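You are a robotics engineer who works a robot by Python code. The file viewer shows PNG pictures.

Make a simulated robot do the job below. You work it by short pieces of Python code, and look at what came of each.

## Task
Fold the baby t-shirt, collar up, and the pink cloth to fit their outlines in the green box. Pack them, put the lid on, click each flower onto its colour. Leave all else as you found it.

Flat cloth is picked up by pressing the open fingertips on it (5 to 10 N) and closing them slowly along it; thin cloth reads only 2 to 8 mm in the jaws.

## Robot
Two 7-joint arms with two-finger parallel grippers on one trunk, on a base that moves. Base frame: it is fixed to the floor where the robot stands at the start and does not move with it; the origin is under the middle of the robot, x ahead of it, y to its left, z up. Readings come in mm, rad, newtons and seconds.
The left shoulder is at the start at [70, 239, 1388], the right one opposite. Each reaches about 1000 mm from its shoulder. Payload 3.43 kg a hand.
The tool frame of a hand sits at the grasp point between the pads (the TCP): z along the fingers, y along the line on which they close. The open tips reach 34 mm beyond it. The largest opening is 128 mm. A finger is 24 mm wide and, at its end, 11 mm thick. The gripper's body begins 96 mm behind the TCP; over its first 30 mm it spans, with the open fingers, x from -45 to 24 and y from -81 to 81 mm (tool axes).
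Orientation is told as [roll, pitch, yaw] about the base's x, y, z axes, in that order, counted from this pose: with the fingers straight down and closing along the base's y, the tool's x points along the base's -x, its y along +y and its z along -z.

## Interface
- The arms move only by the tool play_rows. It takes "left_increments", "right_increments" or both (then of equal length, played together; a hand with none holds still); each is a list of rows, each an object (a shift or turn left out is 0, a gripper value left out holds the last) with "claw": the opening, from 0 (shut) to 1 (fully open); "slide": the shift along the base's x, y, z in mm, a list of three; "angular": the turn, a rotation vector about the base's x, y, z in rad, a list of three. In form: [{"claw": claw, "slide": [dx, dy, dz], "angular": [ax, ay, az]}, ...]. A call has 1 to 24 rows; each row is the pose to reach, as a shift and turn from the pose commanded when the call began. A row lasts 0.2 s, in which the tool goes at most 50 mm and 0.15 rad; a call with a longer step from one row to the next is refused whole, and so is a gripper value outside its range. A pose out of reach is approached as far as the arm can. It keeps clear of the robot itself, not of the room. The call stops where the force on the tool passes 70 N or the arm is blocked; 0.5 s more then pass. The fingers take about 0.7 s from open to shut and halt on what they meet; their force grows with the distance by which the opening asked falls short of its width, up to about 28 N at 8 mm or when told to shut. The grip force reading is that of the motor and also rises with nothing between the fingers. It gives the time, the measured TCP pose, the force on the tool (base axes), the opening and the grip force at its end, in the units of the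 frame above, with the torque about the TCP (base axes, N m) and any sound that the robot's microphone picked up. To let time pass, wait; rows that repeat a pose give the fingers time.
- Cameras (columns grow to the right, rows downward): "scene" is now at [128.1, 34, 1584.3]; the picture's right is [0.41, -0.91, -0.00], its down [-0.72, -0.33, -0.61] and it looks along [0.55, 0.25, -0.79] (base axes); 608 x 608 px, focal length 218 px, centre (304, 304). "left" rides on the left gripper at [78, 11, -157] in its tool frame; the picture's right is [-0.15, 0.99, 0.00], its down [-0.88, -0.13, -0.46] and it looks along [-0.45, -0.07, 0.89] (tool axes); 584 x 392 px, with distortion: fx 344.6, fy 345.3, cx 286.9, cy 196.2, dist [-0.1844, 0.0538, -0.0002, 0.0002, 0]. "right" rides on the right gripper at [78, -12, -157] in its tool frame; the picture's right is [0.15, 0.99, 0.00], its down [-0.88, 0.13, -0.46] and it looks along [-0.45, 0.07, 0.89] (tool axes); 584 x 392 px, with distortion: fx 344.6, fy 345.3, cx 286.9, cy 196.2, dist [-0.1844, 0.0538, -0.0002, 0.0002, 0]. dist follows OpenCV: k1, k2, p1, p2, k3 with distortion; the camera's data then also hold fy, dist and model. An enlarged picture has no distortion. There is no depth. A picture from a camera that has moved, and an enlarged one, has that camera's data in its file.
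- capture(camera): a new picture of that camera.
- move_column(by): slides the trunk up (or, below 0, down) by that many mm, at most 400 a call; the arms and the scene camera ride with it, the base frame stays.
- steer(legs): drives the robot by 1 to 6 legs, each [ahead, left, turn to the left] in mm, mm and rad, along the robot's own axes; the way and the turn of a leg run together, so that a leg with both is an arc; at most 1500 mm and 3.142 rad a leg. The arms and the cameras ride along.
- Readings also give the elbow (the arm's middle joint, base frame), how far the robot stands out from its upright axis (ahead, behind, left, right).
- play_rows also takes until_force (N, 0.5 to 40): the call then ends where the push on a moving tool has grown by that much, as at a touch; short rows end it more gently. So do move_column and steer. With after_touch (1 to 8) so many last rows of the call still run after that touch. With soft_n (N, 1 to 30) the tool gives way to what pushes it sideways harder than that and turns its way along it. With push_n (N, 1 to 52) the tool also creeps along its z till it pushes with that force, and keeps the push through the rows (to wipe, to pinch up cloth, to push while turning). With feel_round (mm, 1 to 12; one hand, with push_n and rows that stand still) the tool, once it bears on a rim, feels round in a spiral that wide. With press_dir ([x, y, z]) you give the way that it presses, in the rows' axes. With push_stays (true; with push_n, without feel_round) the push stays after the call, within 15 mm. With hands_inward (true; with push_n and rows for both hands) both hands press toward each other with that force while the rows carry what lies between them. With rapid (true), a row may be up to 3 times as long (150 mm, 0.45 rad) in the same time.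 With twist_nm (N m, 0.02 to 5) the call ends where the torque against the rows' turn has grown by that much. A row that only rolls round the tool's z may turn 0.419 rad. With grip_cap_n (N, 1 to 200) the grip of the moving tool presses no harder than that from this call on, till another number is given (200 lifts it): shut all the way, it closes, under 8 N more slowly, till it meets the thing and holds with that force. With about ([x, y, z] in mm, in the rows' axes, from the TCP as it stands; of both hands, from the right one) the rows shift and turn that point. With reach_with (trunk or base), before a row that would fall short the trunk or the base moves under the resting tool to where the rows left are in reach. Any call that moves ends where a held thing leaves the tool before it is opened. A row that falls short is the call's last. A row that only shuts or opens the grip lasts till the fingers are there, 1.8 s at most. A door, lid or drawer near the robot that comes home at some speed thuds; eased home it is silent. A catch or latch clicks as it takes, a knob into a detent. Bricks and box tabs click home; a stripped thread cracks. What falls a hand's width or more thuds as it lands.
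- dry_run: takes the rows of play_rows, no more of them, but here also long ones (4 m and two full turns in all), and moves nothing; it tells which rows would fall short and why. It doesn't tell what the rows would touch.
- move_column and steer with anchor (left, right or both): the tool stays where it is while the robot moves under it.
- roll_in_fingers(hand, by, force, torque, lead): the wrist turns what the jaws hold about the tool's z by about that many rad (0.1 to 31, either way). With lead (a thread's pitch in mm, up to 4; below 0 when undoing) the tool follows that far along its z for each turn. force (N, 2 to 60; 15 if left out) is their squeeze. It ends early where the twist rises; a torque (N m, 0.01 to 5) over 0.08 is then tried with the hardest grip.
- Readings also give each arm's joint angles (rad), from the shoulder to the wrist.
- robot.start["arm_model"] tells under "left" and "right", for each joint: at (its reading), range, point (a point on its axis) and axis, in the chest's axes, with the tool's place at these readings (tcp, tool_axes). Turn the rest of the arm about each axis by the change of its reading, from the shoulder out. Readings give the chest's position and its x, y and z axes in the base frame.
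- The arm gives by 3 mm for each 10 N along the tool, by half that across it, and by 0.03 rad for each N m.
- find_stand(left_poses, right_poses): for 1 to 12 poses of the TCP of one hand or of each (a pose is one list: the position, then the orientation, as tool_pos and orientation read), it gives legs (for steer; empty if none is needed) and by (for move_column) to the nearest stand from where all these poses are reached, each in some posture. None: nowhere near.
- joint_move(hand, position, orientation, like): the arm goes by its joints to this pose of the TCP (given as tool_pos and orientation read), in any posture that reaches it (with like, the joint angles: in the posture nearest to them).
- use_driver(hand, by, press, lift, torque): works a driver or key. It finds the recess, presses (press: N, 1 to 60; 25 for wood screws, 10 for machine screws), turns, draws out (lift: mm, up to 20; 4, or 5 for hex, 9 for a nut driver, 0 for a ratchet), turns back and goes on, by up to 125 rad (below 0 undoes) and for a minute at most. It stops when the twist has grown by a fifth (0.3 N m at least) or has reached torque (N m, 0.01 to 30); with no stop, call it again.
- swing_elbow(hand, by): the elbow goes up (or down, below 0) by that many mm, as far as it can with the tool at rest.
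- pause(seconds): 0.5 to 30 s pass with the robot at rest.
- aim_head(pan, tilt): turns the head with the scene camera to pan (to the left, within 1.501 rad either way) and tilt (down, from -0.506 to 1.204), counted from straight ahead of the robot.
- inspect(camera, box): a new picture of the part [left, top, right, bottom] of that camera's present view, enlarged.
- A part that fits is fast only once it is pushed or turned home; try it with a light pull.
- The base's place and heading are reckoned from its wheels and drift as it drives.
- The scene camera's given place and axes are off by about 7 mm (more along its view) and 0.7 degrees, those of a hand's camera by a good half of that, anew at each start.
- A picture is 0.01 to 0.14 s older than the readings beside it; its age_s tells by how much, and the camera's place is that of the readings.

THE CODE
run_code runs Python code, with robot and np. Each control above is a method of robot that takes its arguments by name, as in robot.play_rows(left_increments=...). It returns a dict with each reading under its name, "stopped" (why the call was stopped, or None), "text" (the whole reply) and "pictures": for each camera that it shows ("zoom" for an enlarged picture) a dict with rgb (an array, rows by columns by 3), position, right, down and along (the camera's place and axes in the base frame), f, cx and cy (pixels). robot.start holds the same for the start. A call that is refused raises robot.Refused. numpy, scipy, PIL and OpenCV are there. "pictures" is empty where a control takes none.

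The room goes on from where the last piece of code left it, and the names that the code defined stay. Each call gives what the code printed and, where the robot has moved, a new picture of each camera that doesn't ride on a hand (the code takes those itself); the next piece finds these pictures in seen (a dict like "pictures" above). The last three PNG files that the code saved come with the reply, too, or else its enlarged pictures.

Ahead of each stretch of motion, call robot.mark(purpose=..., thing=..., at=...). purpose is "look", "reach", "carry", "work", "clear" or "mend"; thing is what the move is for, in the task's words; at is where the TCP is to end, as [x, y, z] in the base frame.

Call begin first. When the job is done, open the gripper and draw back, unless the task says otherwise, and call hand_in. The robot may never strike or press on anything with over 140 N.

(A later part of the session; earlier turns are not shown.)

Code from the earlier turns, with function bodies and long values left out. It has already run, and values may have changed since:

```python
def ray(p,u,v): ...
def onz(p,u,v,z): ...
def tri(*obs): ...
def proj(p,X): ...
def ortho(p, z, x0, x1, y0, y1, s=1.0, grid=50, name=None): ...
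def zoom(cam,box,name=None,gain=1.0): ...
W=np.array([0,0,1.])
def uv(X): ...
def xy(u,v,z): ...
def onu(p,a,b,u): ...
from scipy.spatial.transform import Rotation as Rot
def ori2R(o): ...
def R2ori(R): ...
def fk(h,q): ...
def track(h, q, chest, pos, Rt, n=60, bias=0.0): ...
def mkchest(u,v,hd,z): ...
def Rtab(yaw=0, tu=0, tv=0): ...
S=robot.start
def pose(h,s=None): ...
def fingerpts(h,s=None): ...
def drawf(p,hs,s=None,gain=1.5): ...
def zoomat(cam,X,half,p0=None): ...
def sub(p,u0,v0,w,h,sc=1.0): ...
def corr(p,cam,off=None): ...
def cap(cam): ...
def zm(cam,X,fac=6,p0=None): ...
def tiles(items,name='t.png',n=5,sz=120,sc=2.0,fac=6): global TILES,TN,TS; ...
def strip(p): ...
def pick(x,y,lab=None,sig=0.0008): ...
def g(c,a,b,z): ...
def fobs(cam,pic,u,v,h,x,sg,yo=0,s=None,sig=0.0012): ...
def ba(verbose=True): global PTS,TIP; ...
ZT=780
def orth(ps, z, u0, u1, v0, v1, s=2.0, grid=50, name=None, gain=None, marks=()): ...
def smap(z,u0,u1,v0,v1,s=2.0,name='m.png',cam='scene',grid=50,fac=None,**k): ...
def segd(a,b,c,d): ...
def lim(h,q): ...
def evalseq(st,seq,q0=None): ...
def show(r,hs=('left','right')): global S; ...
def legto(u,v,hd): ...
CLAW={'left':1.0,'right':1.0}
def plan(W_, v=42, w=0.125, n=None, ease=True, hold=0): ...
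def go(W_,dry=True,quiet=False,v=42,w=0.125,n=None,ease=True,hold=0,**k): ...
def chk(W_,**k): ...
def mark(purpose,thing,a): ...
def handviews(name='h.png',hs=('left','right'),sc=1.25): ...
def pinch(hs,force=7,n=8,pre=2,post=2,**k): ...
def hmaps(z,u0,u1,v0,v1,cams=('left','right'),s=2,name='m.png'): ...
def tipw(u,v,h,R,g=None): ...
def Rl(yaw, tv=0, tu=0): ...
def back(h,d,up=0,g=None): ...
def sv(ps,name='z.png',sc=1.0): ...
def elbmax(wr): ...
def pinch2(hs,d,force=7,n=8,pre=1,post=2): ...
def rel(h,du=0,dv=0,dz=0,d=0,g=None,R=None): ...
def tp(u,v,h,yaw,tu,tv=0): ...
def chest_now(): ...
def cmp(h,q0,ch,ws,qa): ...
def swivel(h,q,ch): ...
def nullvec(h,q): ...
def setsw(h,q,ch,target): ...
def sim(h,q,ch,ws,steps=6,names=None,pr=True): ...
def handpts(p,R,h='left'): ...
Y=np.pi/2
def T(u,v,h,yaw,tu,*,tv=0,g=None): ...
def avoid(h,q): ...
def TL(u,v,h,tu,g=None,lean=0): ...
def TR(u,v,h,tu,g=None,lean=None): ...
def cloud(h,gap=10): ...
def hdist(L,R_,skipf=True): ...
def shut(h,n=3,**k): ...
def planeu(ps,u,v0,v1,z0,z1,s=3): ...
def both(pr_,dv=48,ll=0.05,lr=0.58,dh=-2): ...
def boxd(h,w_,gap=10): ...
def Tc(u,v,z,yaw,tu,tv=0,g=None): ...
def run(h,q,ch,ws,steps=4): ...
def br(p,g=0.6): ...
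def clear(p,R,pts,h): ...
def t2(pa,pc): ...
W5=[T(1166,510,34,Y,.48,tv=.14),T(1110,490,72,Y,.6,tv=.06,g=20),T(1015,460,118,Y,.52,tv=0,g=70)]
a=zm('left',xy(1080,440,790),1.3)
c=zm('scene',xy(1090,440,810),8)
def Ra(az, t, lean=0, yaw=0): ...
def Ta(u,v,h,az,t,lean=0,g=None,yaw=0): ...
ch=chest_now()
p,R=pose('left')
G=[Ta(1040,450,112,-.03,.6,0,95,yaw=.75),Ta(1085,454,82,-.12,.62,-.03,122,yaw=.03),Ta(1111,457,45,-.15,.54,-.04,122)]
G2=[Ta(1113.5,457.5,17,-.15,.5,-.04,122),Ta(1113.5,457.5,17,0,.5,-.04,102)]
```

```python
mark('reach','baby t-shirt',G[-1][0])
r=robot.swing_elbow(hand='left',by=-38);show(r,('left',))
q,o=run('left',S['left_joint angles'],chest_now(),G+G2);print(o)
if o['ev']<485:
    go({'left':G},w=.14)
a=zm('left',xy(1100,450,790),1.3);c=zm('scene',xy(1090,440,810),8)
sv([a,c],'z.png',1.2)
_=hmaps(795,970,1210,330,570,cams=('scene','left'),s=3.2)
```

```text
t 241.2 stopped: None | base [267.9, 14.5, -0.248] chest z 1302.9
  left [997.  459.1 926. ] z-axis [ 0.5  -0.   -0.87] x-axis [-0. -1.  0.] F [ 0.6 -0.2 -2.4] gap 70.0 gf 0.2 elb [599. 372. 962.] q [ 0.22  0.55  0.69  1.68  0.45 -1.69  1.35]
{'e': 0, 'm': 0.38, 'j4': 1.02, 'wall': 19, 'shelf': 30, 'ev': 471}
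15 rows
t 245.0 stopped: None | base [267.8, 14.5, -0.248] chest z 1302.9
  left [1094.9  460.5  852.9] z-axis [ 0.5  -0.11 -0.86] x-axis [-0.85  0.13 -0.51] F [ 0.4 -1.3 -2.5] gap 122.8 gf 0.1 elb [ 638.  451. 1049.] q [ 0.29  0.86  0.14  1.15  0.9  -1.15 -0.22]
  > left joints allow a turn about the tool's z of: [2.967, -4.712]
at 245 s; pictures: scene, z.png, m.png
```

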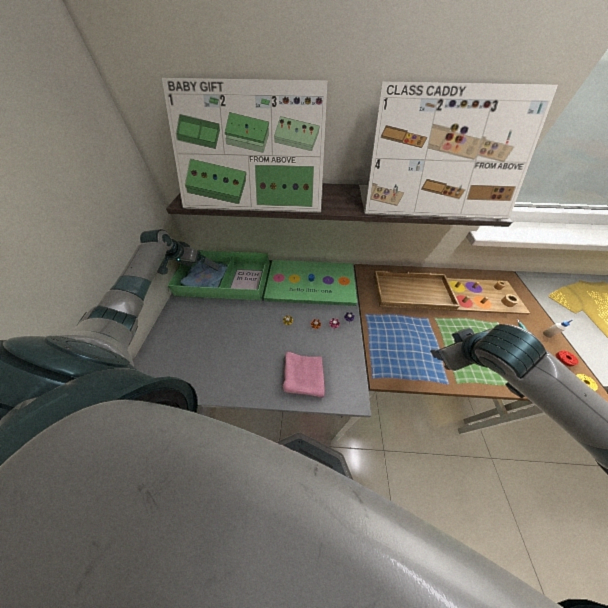

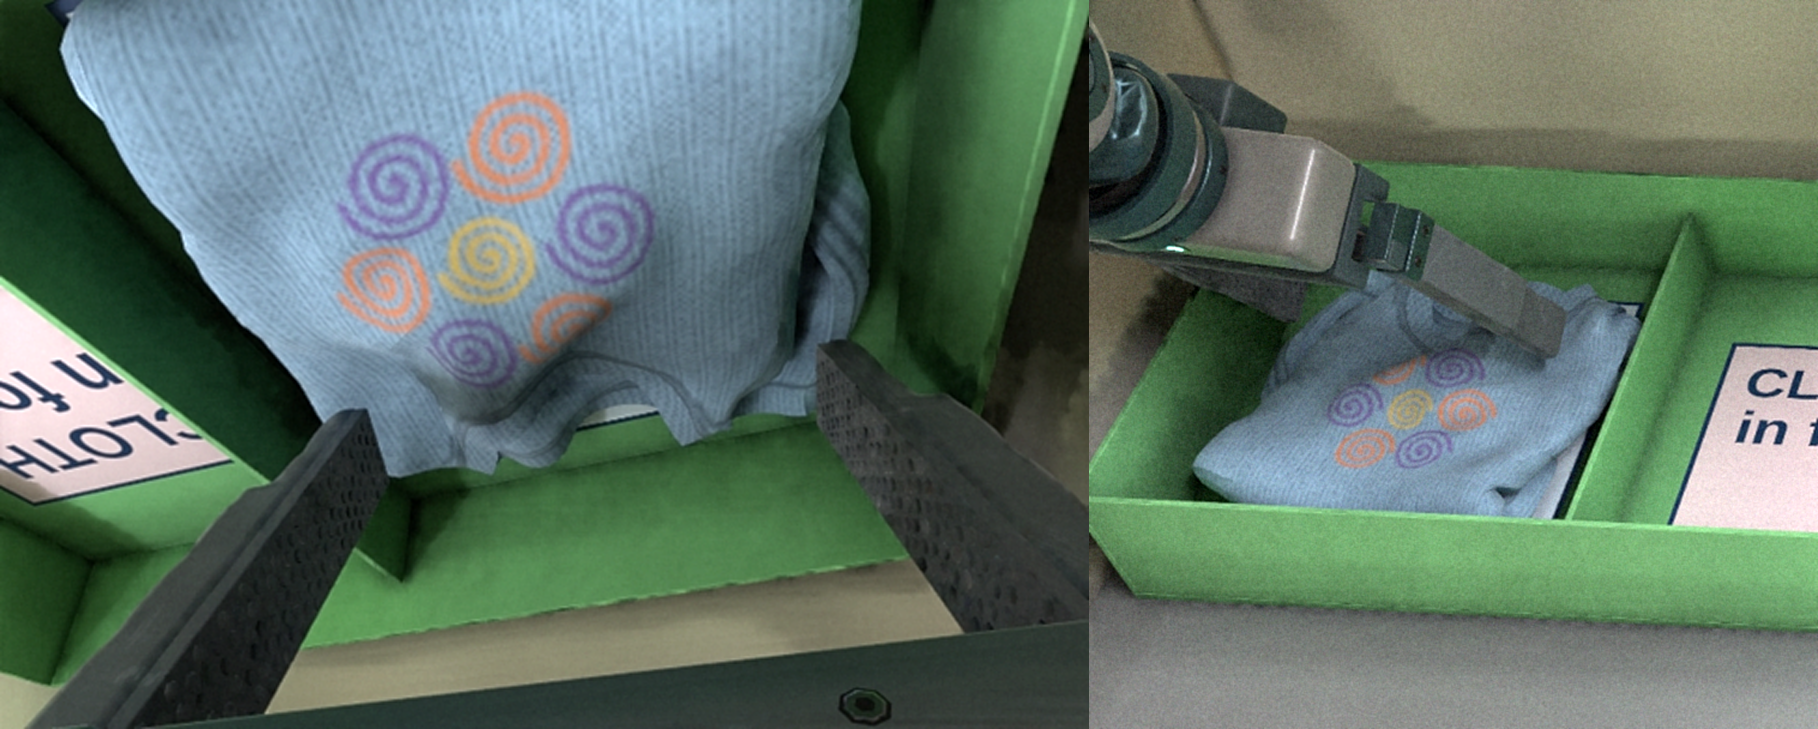

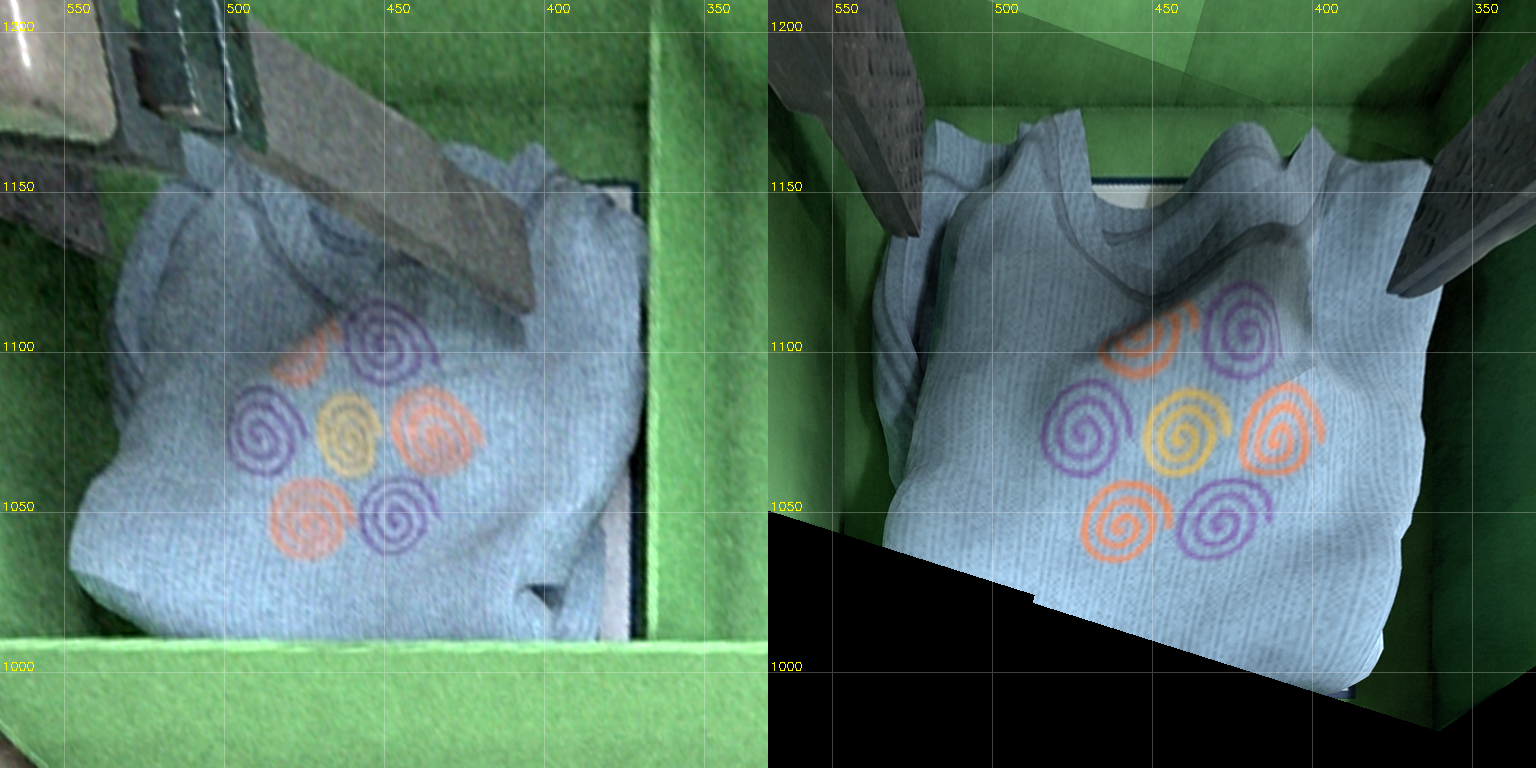

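```python
F0=np.array(S['left_ft_force']);M0=np.array(S['left_torque'])
mark('work','baby t-shirt',G2[-1][0])
go({'left':[Ta(1112,457.5,30,-.15,.53,-.04,122),Ta(1112,457.5,6,-.15,.53,-.04,122)]},n=8,ease=False,until_force=4.5)
print('tips',uv(pose('left')[0]+34*pose('left')[1][:,2]).round(1),'dF',uv(np.array(S['left_ft_force'])-F0).round(1),'dM',uv(np.array(S['left_torque'])-M0).round(3))
a=zm('left',xy(1100,450,790),1.3);c=zm('scene',xy(1090,440,810),8)
sv([a,c],'z.png',1.2)
```

```text
8 rows
t 247.2 stopped: stopped in row 8 (left hand): the force on the tool changed by as much as was asked; the commanded pose now lies on the row's line, as far along as the tool got | base [267.9, 14.6, -0.248] chest z 1302.8
  left [1094.6  462.1  825. ] z-axis [ 0.5  -0.13 -0.86] x-axis [-0.85  0.13 -0.51] F [ 0.3 -0.  -0.6] gap 122.8 gf 0.0 elb [ 640.  443. 1042.] q [ 0.3   0.84  0.13  1.07  0.92 -1.1  -0.29]
  > left joints allow a turn about the tool's z of: [2.793, -4.712]
  > stopped in row 8 (left hand): the force on the tool changed by as much as was asked; the commanded pose now lies on the row's line, as far along as the tool got
tips [1111.5  457.8  795.8] dF [-0.1  1.2  1.9] dM [-0.24 -0.   -0.09]
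at 247 s; pictures: scene, z.png
```

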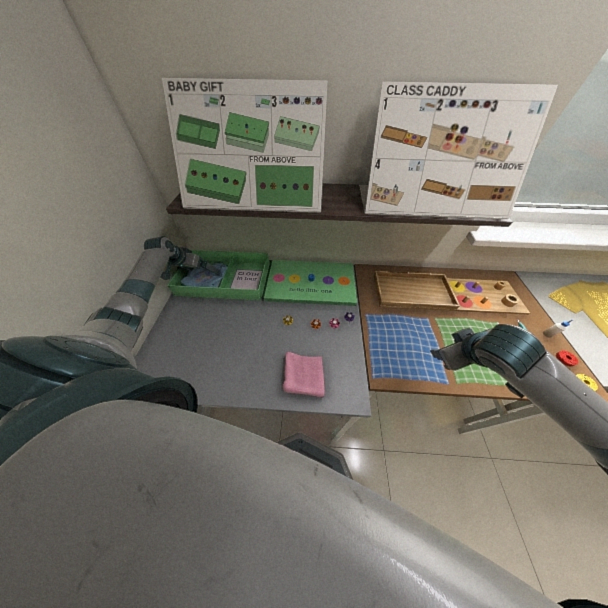

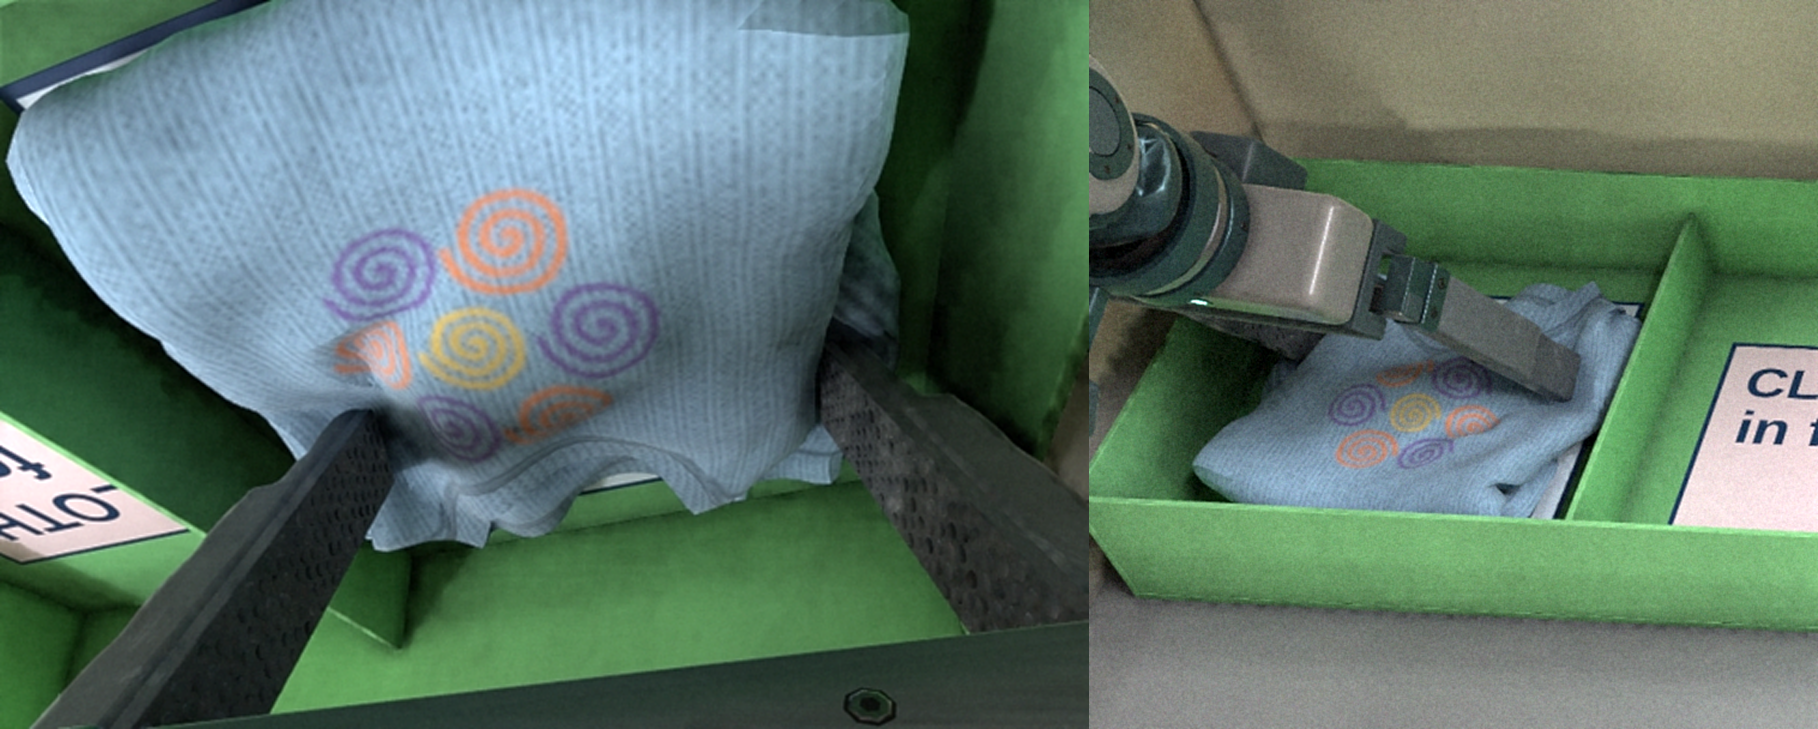

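```python
p,R=pose('left');tp=uv(p+34*R[:,2]);hh=tp[2]-ZT
Gs=[Ta(tp[0],tp[1],hh,-.15,.53,-.065,122),Ta(tp[0],tp[1],hh,-.15,.53,-.065,122)]
rows=[]
def row_to(w_,p,R):
    return {'slide':(xy(*w_[0])-p).round(2).tolist(),'angular':Rot.from_matrix(w_[1]@R.T).as_rotvec().round(4).tolist(),'claw':float(w_[2]/128)}
ws=Gs+[Gs[0]]+[Ta(tp[0]+.0,tp[1]+1.5*t,hh,-.15+.16*t,.53,-.065,122-20*t) for t in (.2,.4,.6,.8,1)]
rows=[row_to(w_,p,R) for w_ in ws];rows+= [rows[-1]]
r=robot.play_rows(left_increments=rows,push_n=6,press_dir=[0,0,-1]);CLAW['left']=rows[-1]['claw'];show(r,('left',))
print('tips',uv(pose('left')[0]+34*pose('left')[1][:,2]).round(1),'dF',uv(np.array(S['left_ft_force'])-F0).round(1),'dM',uv(np.array(S['left_torque'])-M0).round(3))
a=zm('left',xy(1100,450,790),1.2);c=zm('scene',xy(1090,440,810),8)
sv([a,c],'z.png',1.2)
_=hmaps(795,970,1210,330,570,cams=('scene','left'),s=3.2)
```

```text
t 249.3 stopped: None | base [267.9, 14.6, -0.248] chest z 1302.9
  left [1095.   460.6  824.1] z-axis [ 0.51 -0.05 -0.86] x-axis [-0.86 -0.01 -0.51] F [ 0.2 -0.9  6.6] gap 101.5 gf 0.2 elb [ 636.  437. 1034.] q [ 0.29  0.81  0.14  1.12  0.8  -1.09 -0.07]
  > left joints allow a turn about the tool's z of: [3.142, -4.712]
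tips [1112.4  458.8  794.9] dF [-0.2  0.3  9.1] dM [-0.06 -0.01 -0.21]
at 250 s; pictures: scene, z.png, m.png
```

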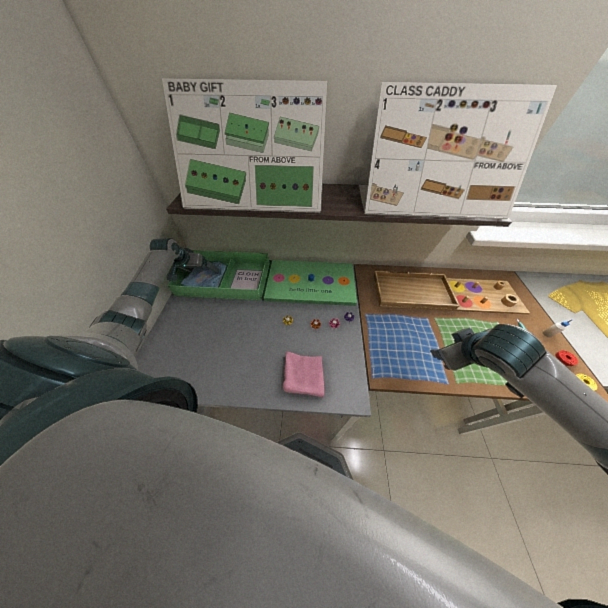

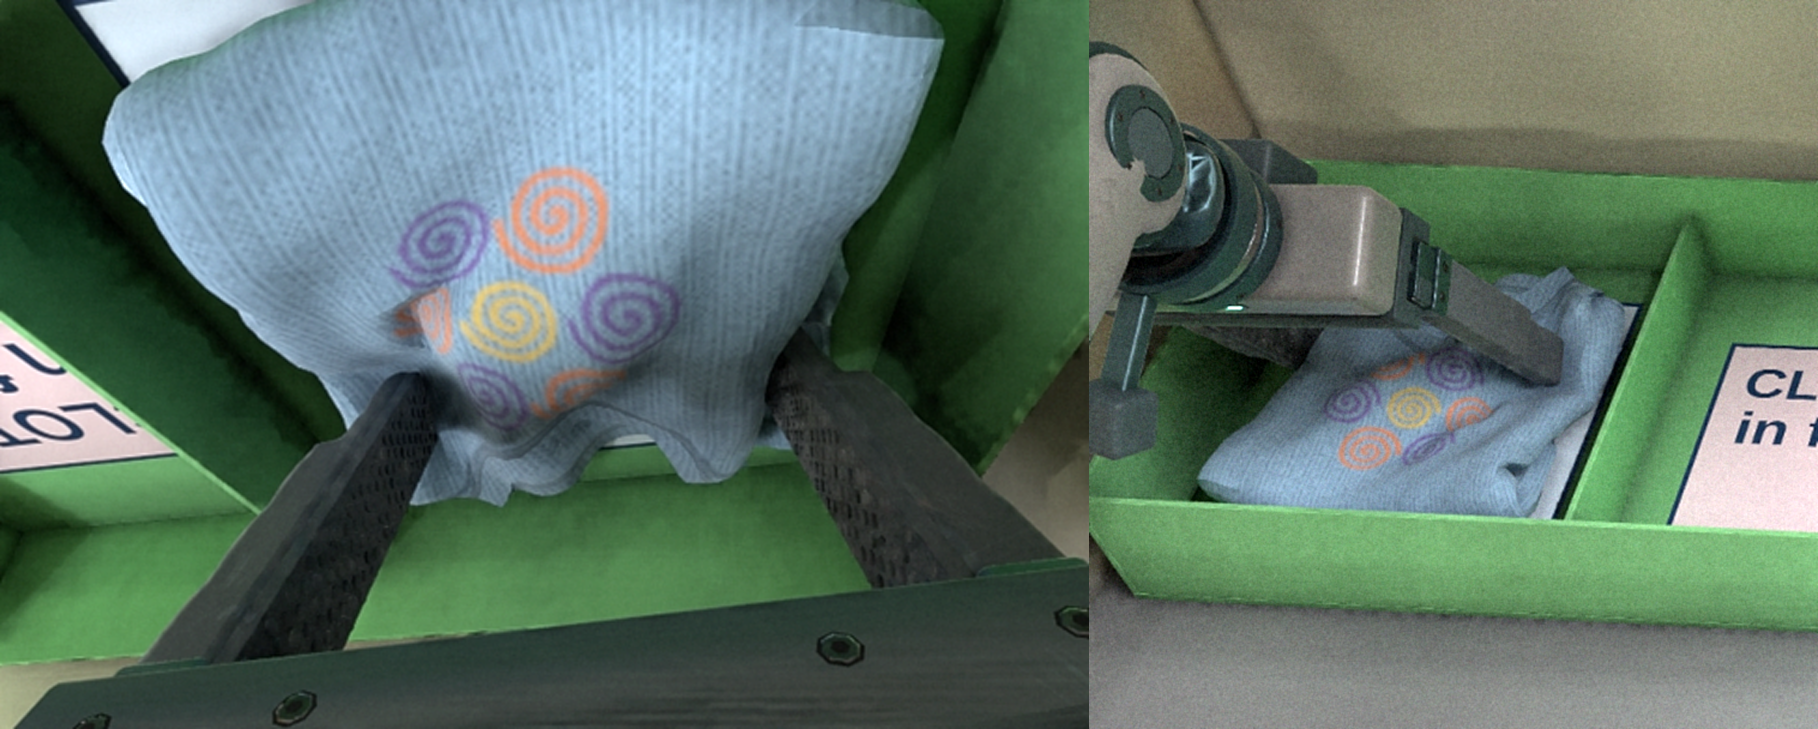

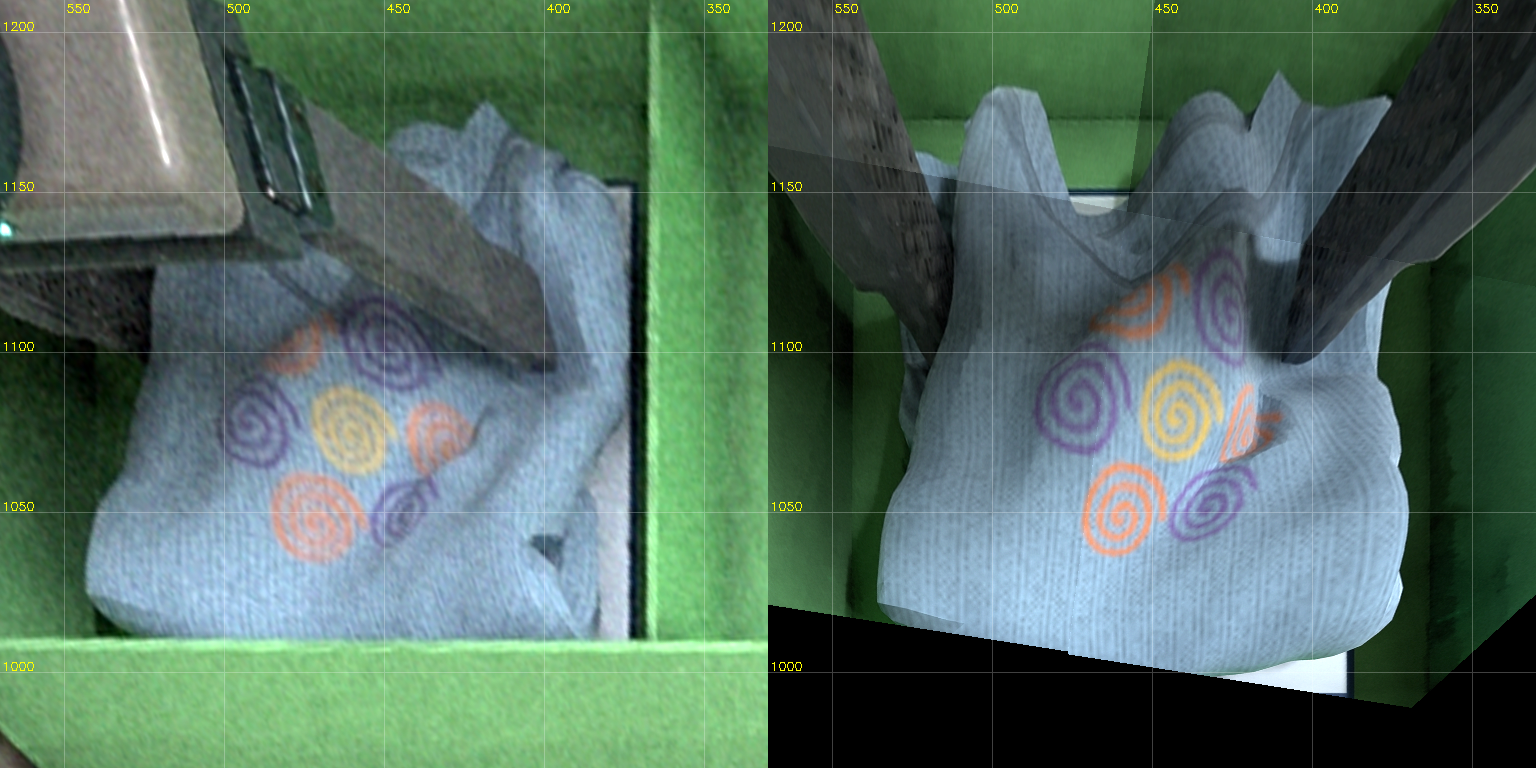

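```python
p,R=pose('left');tp=uv(p+34*R[:,2]);hh=tp[2]-ZT
ws=[Ta(tp[0]-6*t,tp[1]-2*t,hh,.01+.12*t,.53,-.065,102) for t in (.25,.5,.75,1)]
rows=[row_to(w_,p,R) for w_ in ws]
for x in rows:x.pop('claw')
r=robot.play_rows(left_increments=rows,push_n=5,press_dir=[0,0,-1]);show(r,('left',))
W5=[Ta(tp[0]-8,tp[1]-2,42,.13,.56,-.05,102),Ta(1075,445,85,.13,.62,0,102,yaw=.05),Ta(1020,425,112,.1,.55,0,102,yaw=.35)]
sim('left',S['left_joint angles'],chest_now(),W5);print([boxd('left',w_,w_[2]) for w_ in W5])
mark('clear','baby t-shirt',W5[-1][0])
go({'left':W5},v=28)
a=zm('left',xy(1080,440,790),1.2);c=zm('scene',xy(1090,440,810),8)
sv([a,c],'z.png',1.2)
_=hmaps(797,970,1210,330,570,cams=('scene','left'),s=3.2)
```

```text
t 251.3 stopped: None | base [267.9, 14.6, -0.248] chest z 1302.9
  left [1089.4  457.6  824.2] z-axis [ 0.51  0.01 -0.86] x-axis [-0.86 -0.11 -0.5 ] F [0.4 0.9 4. ] gap 101.1 gf 0.0 elb [ 630.  434. 1025.] q [ 0.27  0.79  0.15  1.19  0.69 -1.12  0.11]
  > left joints allow a turn about the tool's z of: [3.491, -4.712]
0       e0/0.00 (6, 0.86) sw 0.78 elb [ 623.  440. 1028.] maxv 440 wr [ 961.  452. 1050.] shelf 32 wall 40 [ 0.24  0.81  0.17  1.27  0.68 -1.15  0.15]
1       e0/0.00 (6, 0.77) sw 0.80 elb [ 589.  456. 1019.] maxv 456 wr [ 920.  425. 1085.] shelf 31 wall 58 [ 0.11  0.81  0.25  1.53  0.59 -1.24  0.35]
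2       e0/0.00 (6, 0.53) sw 0.72 elb [ 566.  452. 1003.] maxv 456 wr [ 880.  411. 1122.] shelf 43 wall 63 [ 0.05  0.76  0.38  1.74  0.6  -1.47  0.62]
[25, 41, 31]
7 rows
t 253.2 stopped: None | base [267.9, 14.5, -0.248] chest z 1302.9
  left [1001.6  422.6  917. ] z-axis [ 0.51  0.05 -0.86] x-axis [-0.76 -0.43 -0.48] F [ 0.6 -1.2 -3.2] gap 101.1 gf 0.1 elb [ 564.  453. 1001.] q [ 0.04  0.76  0.39  1.75  0.6  -1.48  0.63]
  > left joints allow a turn about the tool's z of: [4.363, -4.887]
at 253 s; pictures: scene, z.png, m.png
```

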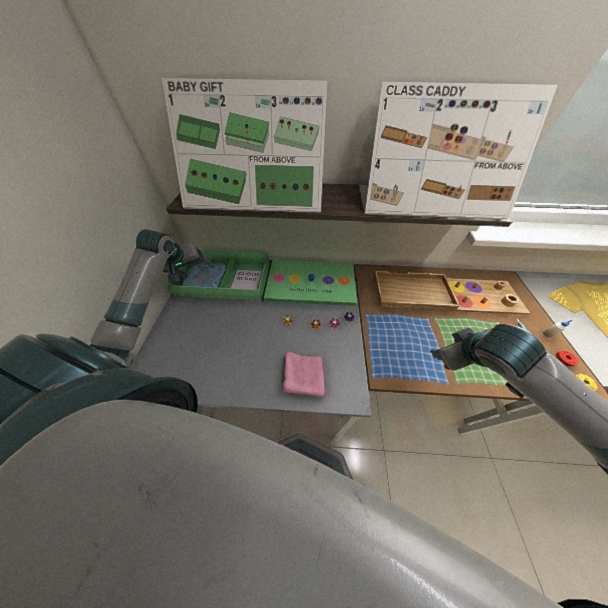

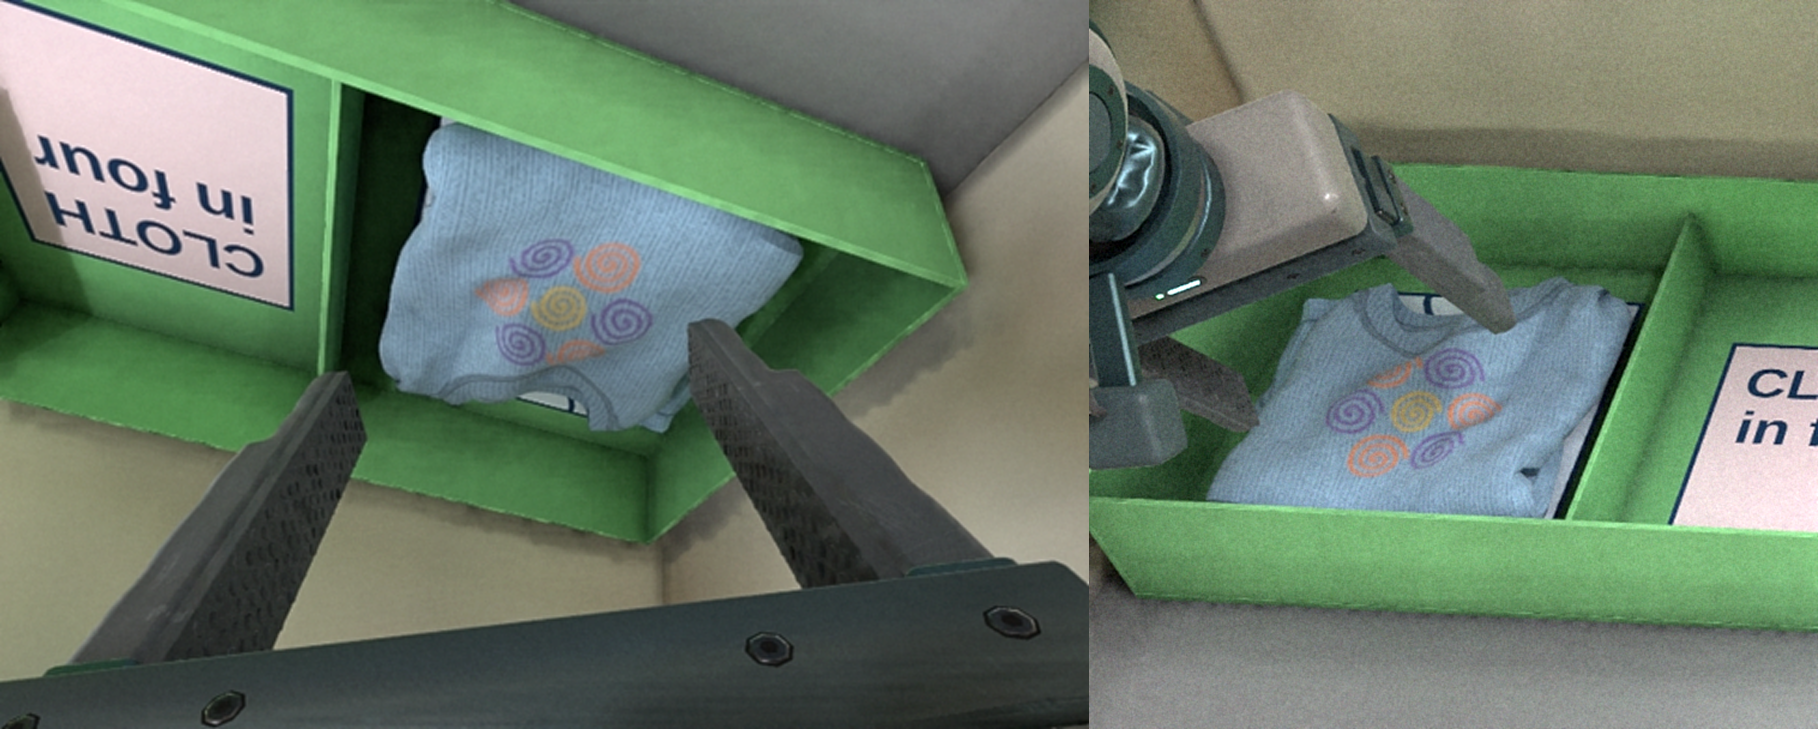

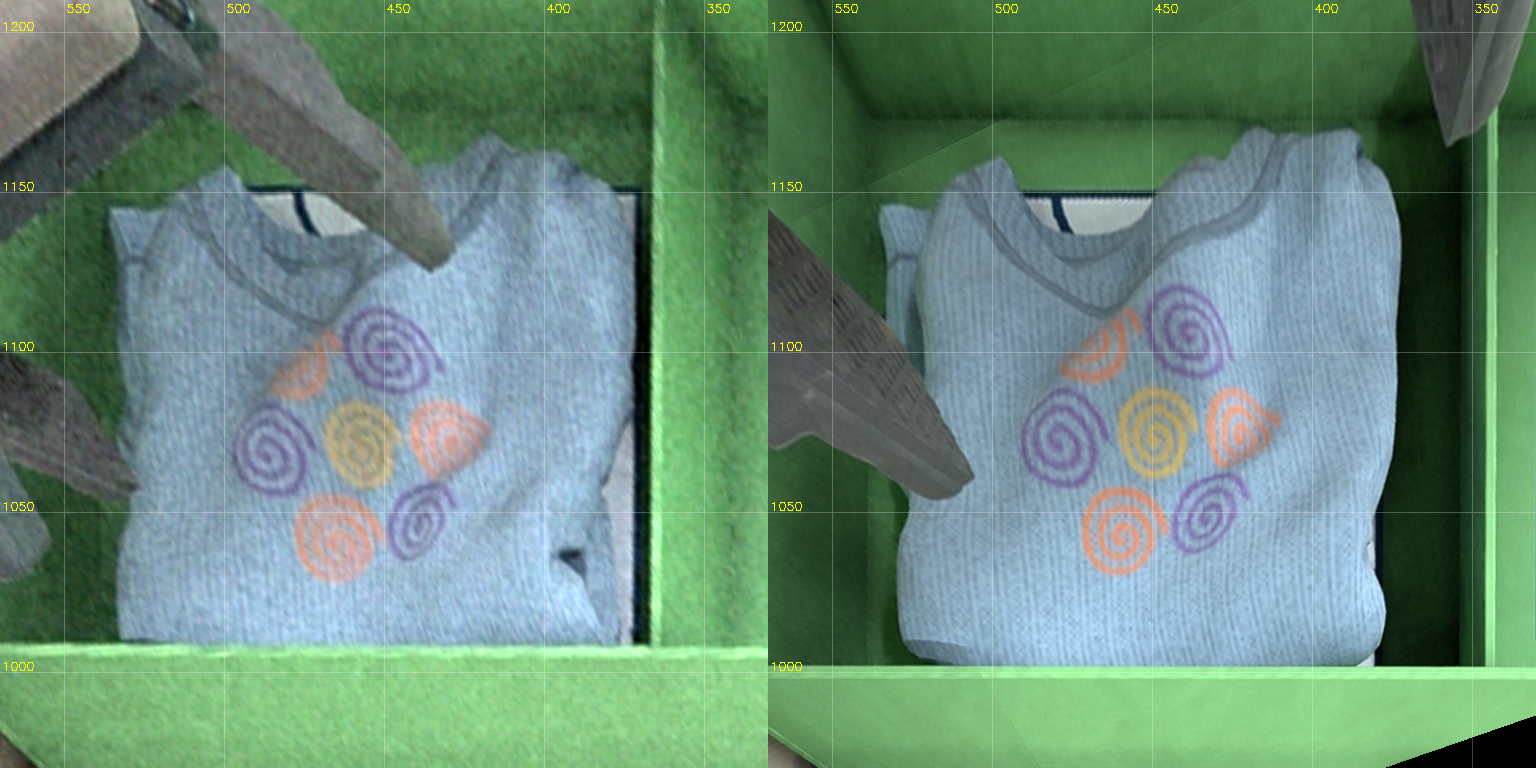

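```python
G=[Ta(1085,450,82,.1,.63,-.02,124,yaw=.05),Ta(1140,462,46,.09,.56,-.05,124)]
G2=[Ta(1149,463,16,.09,.54,-.055,124),Ta(1149,458,16,.09,.54,-.055,104)]
sim('left',S['left_joint angles'],chest_now(),G+G2);print([boxd('left',w_,w_[2]+4) for w_ in G+G2])
w_=G2[0]
for sgn in (1,-1):
    print([uv(xy(*w_[0])+w_[1]@np.array([12,sgn*y_,34])).round() for y_ in (62,73)], uv(xy(*w_[0])+w_[1]@np.array([12,sgn*79,-40])).round())
```

```text
0       e0/0.00 (6, 0.81) sw 0.80 elb [ 593.  457. 1023.] maxv 458 wr [ 926.  439. 1080.] shelf 36 wall 49 [ 0.13  0.82  0.25  1.48  0.64 -1.19  0.27]
1       e0/0.00 (6, 0.9) sw 0.74 elb [ 660.  427. 1046.] maxv 454 wr [ 996.  463. 1054.] shelf 17 wall 33 [ 0.39  0.81  0.1   1.09  0.72 -1.11  0.03]
2       e0/0.00 (4, 0.91) sw 0.71 elb [ 677.  411. 1047.] maxv 425 wr [1010.  465. 1027.] shelf 23 wall 31 [ 0.46  0.79  0.07  0.94  0.72 -1.05 -0.05]
3       e0/0.00 (4, 0.92) sw 0.71 elb [ 676.  410. 1045.] maxv 411 wr [1010.  460. 1027.] shelf 42 wall 36 [ 0.45  0.78  0.07  0.96  0.71 -1.06 -0.03]
[22, 7, 6, 21]
[array([1135.,  524.,  787.]), array([1134.,  535.,  786.])] [1096.  541.  849.]
[array([1143.,  400.,  793.]), array([1143.,  389.,  793.])] [1105.  384.  857.]
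at 253 s; pictures: none, as the robot has not moved
```

```python
mark('reach','baby t-shirt',G[-1][0])
go({'left':G},v=34)
F0=np.array(S['left_ft_force']);M0=np.array(S['left_torque'])
mark('work','baby t-shirt',G2[-1][0])
go({'left':[Ta(1149,463,30,.09,.55,-.055,124),Ta(1149,463,6,.09,.55,-.055,124)]},n=8,ease=False,until_force=4.5)
p,R=pose('left');tp=uv(p+34*R[:,2]);hh=tp[2]-ZT
print('tips',tp.round(1),'dF',uv(np.array(S['left_ft_force'])-F0).round(1),'dM',uv(np.array(S['left_torque'])-M0).round(3))
a=zm('left',xy(1130,450,790),1.2);c=zm('scene',xy(1090,440,810),8)
sv([a,c],'z.png',1.2)
```

```text
6 rows
t 255.1 stopped: None | base [267.8, 14.5, -0.248] chest z 1302.9
  left [1121.6  462.   854.5] z-axis [ 0.53 -0.   -0.85] x-axis [-0.84 -0.08 -0.53] F [ 0.1 -1.3 -2.2] gap 123.2 gf 0.0 elb [ 656.  431. 1045.] q [ 0.37  0.82  0.11  1.12  0.72 -1.11  0.04]
  > left joints allow a turn about the tool's z of: [3.316, -4.538]
8 rows
t 257.3 stopped: stopped in row 8 (left hand): the force on the tool changed by as much as was asked; the commanded pose now lies on the row's line, as far along as the tool got | base [267.9, 14.5, -0.248] chest z 1302.8
  left [1132.1  463.7  825.1] z-axis [ 0.52 -0.01 -0.85] x-axis [-0.85 -0.07 -0.52] F [ 0.2 -1.4 -1. ] gap 123.2 gf 0.2 elb [ 672.  416. 1045.] q [ 0.43  0.79  0.07  0.98  0.73 -1.05 -0.04]
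  > left joints allow a turn about the tool's z of: [3.142, -4.363]
  > stopped in row 8 (left hand): the force on the tool changed by as much as was asked; the commanded pose now lies on the row's line, as far along as the tool got
tips [1149.8  463.2  796.1] dF [ 0.1 -0.1  1.2] dM [-0.1 -0.1  0. ]
at 257 s; pictures: scene, z.png
```

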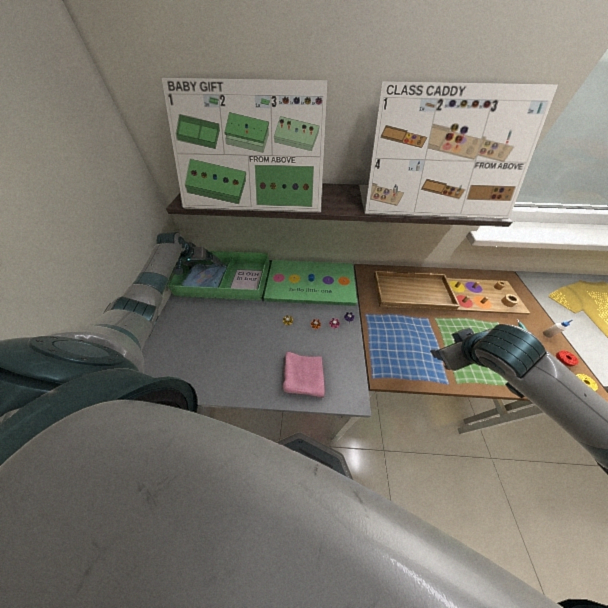

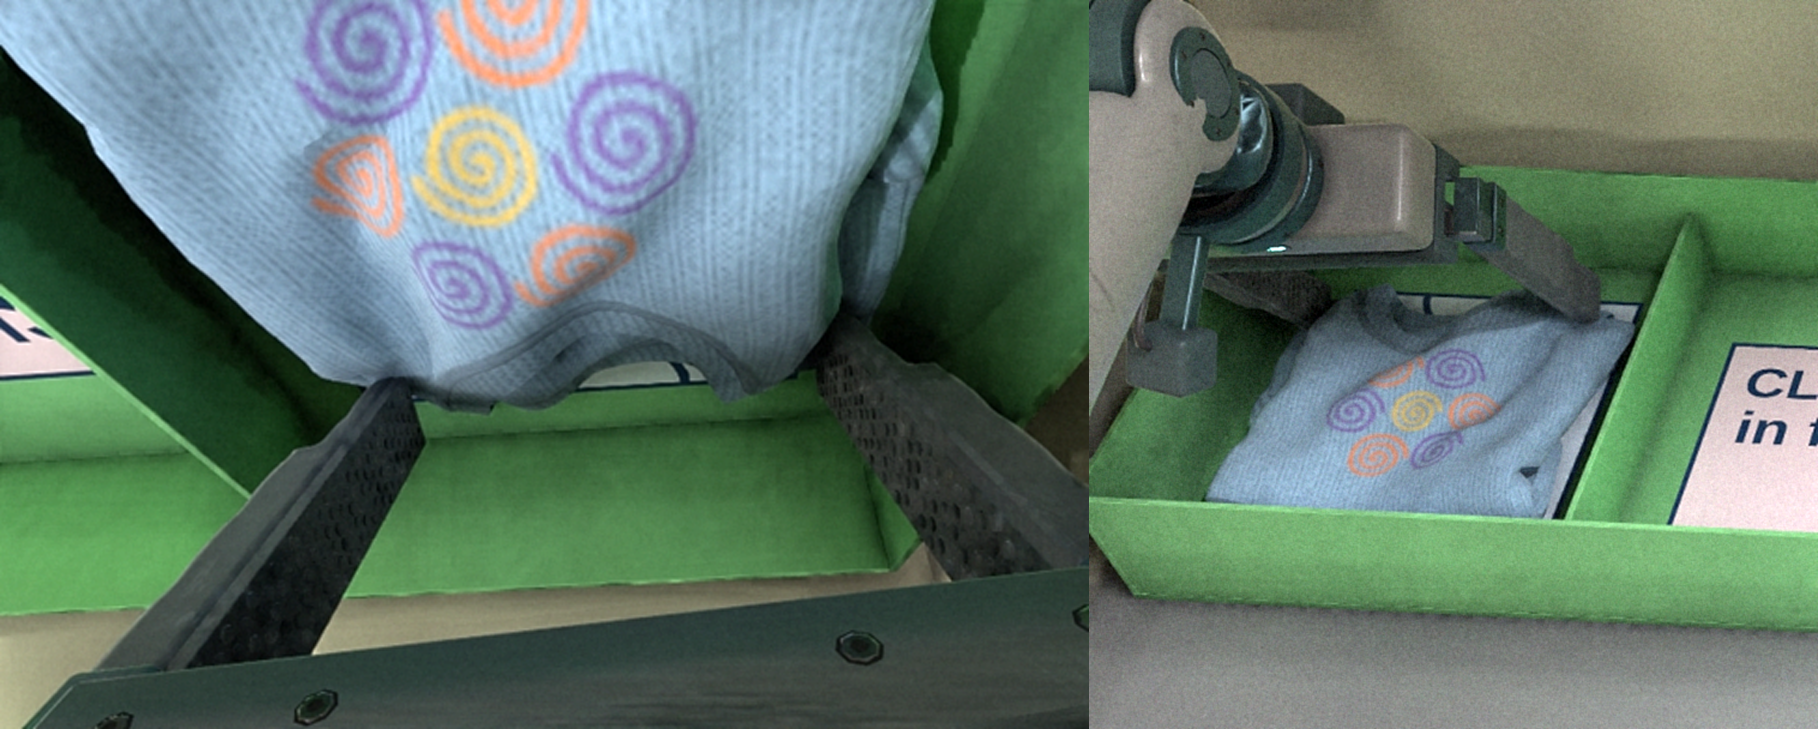

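```python
ws=[Ta(tp[0],tp[1],hh,.09,.55,-.062,124)]*2+[Ta(tp[0]+2*t,tp[1]-5*t,hh,.09-.04*t,.55,-.062,124-20*t) for t in (.2,.4,.6,.8,1)]
rows=[row_to(w_,p,R) for w_ in ws];rows+=[rows[-1]]
r=robot.play_rows(left_increments=rows,push_n=5,press_dir=[0,0,-1]);CLAW['left']=rows[-1]['claw'];show(r,('left',))
print('dF',uv(np.array(S['left_ft_force'])-F0).round(1),'dM',uv(np.array(S['left_torque'])-M0).round(3))
W5=[Ta(tp[0]-2,tp[1]-5,42,.06,.59,-.05,104),Ta(1090,440,86,.06,.65,0,104,yaw=.1),Ta(1020,410,112,.03,.55,0,90,yaw=.6)]
sim('left',S['left_joint angles'],chest_now(),W5);print([boxd('left',w_,w_[2]) for w_ in W5])
mark('clear','baby t-shirt',W5[-1][0])
go({'left':W5},v=32)
a=zm('left',xy(1080,440,790),1.2);c=zm('scene',xy(1090,440,810),8)
sv([a,c],'z.png',1.2)
_=hmaps(797,970,1210,330,570,cams=('scene','left'),s=3.2)
```

```text
t 259.2 stopped: None | base [267.9, 14.5, -0.248] chest z 1302.9
  left [1133.2  460.3  824. ] z-axis [ 0.53 -0.03 -0.85] x-axis [-0.85 -0.05 -0.53] F [-1.1  1.5  5.8] gap 103.2 gf 0.3 elb [ 672.  415. 1045.] q [ 0.43  0.79  0.07  0.96  0.75 -1.03 -0.08]
  > left joints allow a turn about the tool's z of: [3.142, -4.363]
dF [-1.3  2.9  8. ] dM [-0.24 -0.04 -0.1 ]
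0       e0/0.00 (6, 0.95) sw 0.74 elb [ 661.  424. 1045.] maxv 424 wr [ 997.  463. 1046.] shelf 26 wall 36 [ 0.4   0.81  0.09  1.06  0.74 -1.06 -0.02]
1       e0/0.00 (6, 0.83) sw 0.80 elb [ 595.  454. 1022.] maxv 454 wr [ 927.  430. 1081.] shelf 20 wall 58 [ 0.13  0.81  0.24  1.49  0.63 -1.18  0.31]
2       e0/0.00 (6, 0.5) sw 0.65 elb [569. 436. 991.] maxv 453 wr [ 879.  406. 1122.] shelf 37 wall 79 [ 0.07  0.71  0.41  1.75  0.59 -1.5   0.77]
[23, 41, 25]
9 rows
t 261.8 stopped: None | base [267.9, 14.5, -0.248] chest z 1302.9
  left [1002.5  408.2  916.7] z-axis [ 0.52  0.01 -0.85] x-axis [-0.69 -0.58 -0.43] F [-0.1 -0.7 -2.2] gap 89.6 gf 0.1 elb [566. 434. 988.] q [ 0.06  0.7   0.42  1.76  0.59 -1.5   0.76]
  > left joints allow a turn about the tool's z of: [4.538, -4.712]
at 262 s; pictures: scene, z.png, m.png
```

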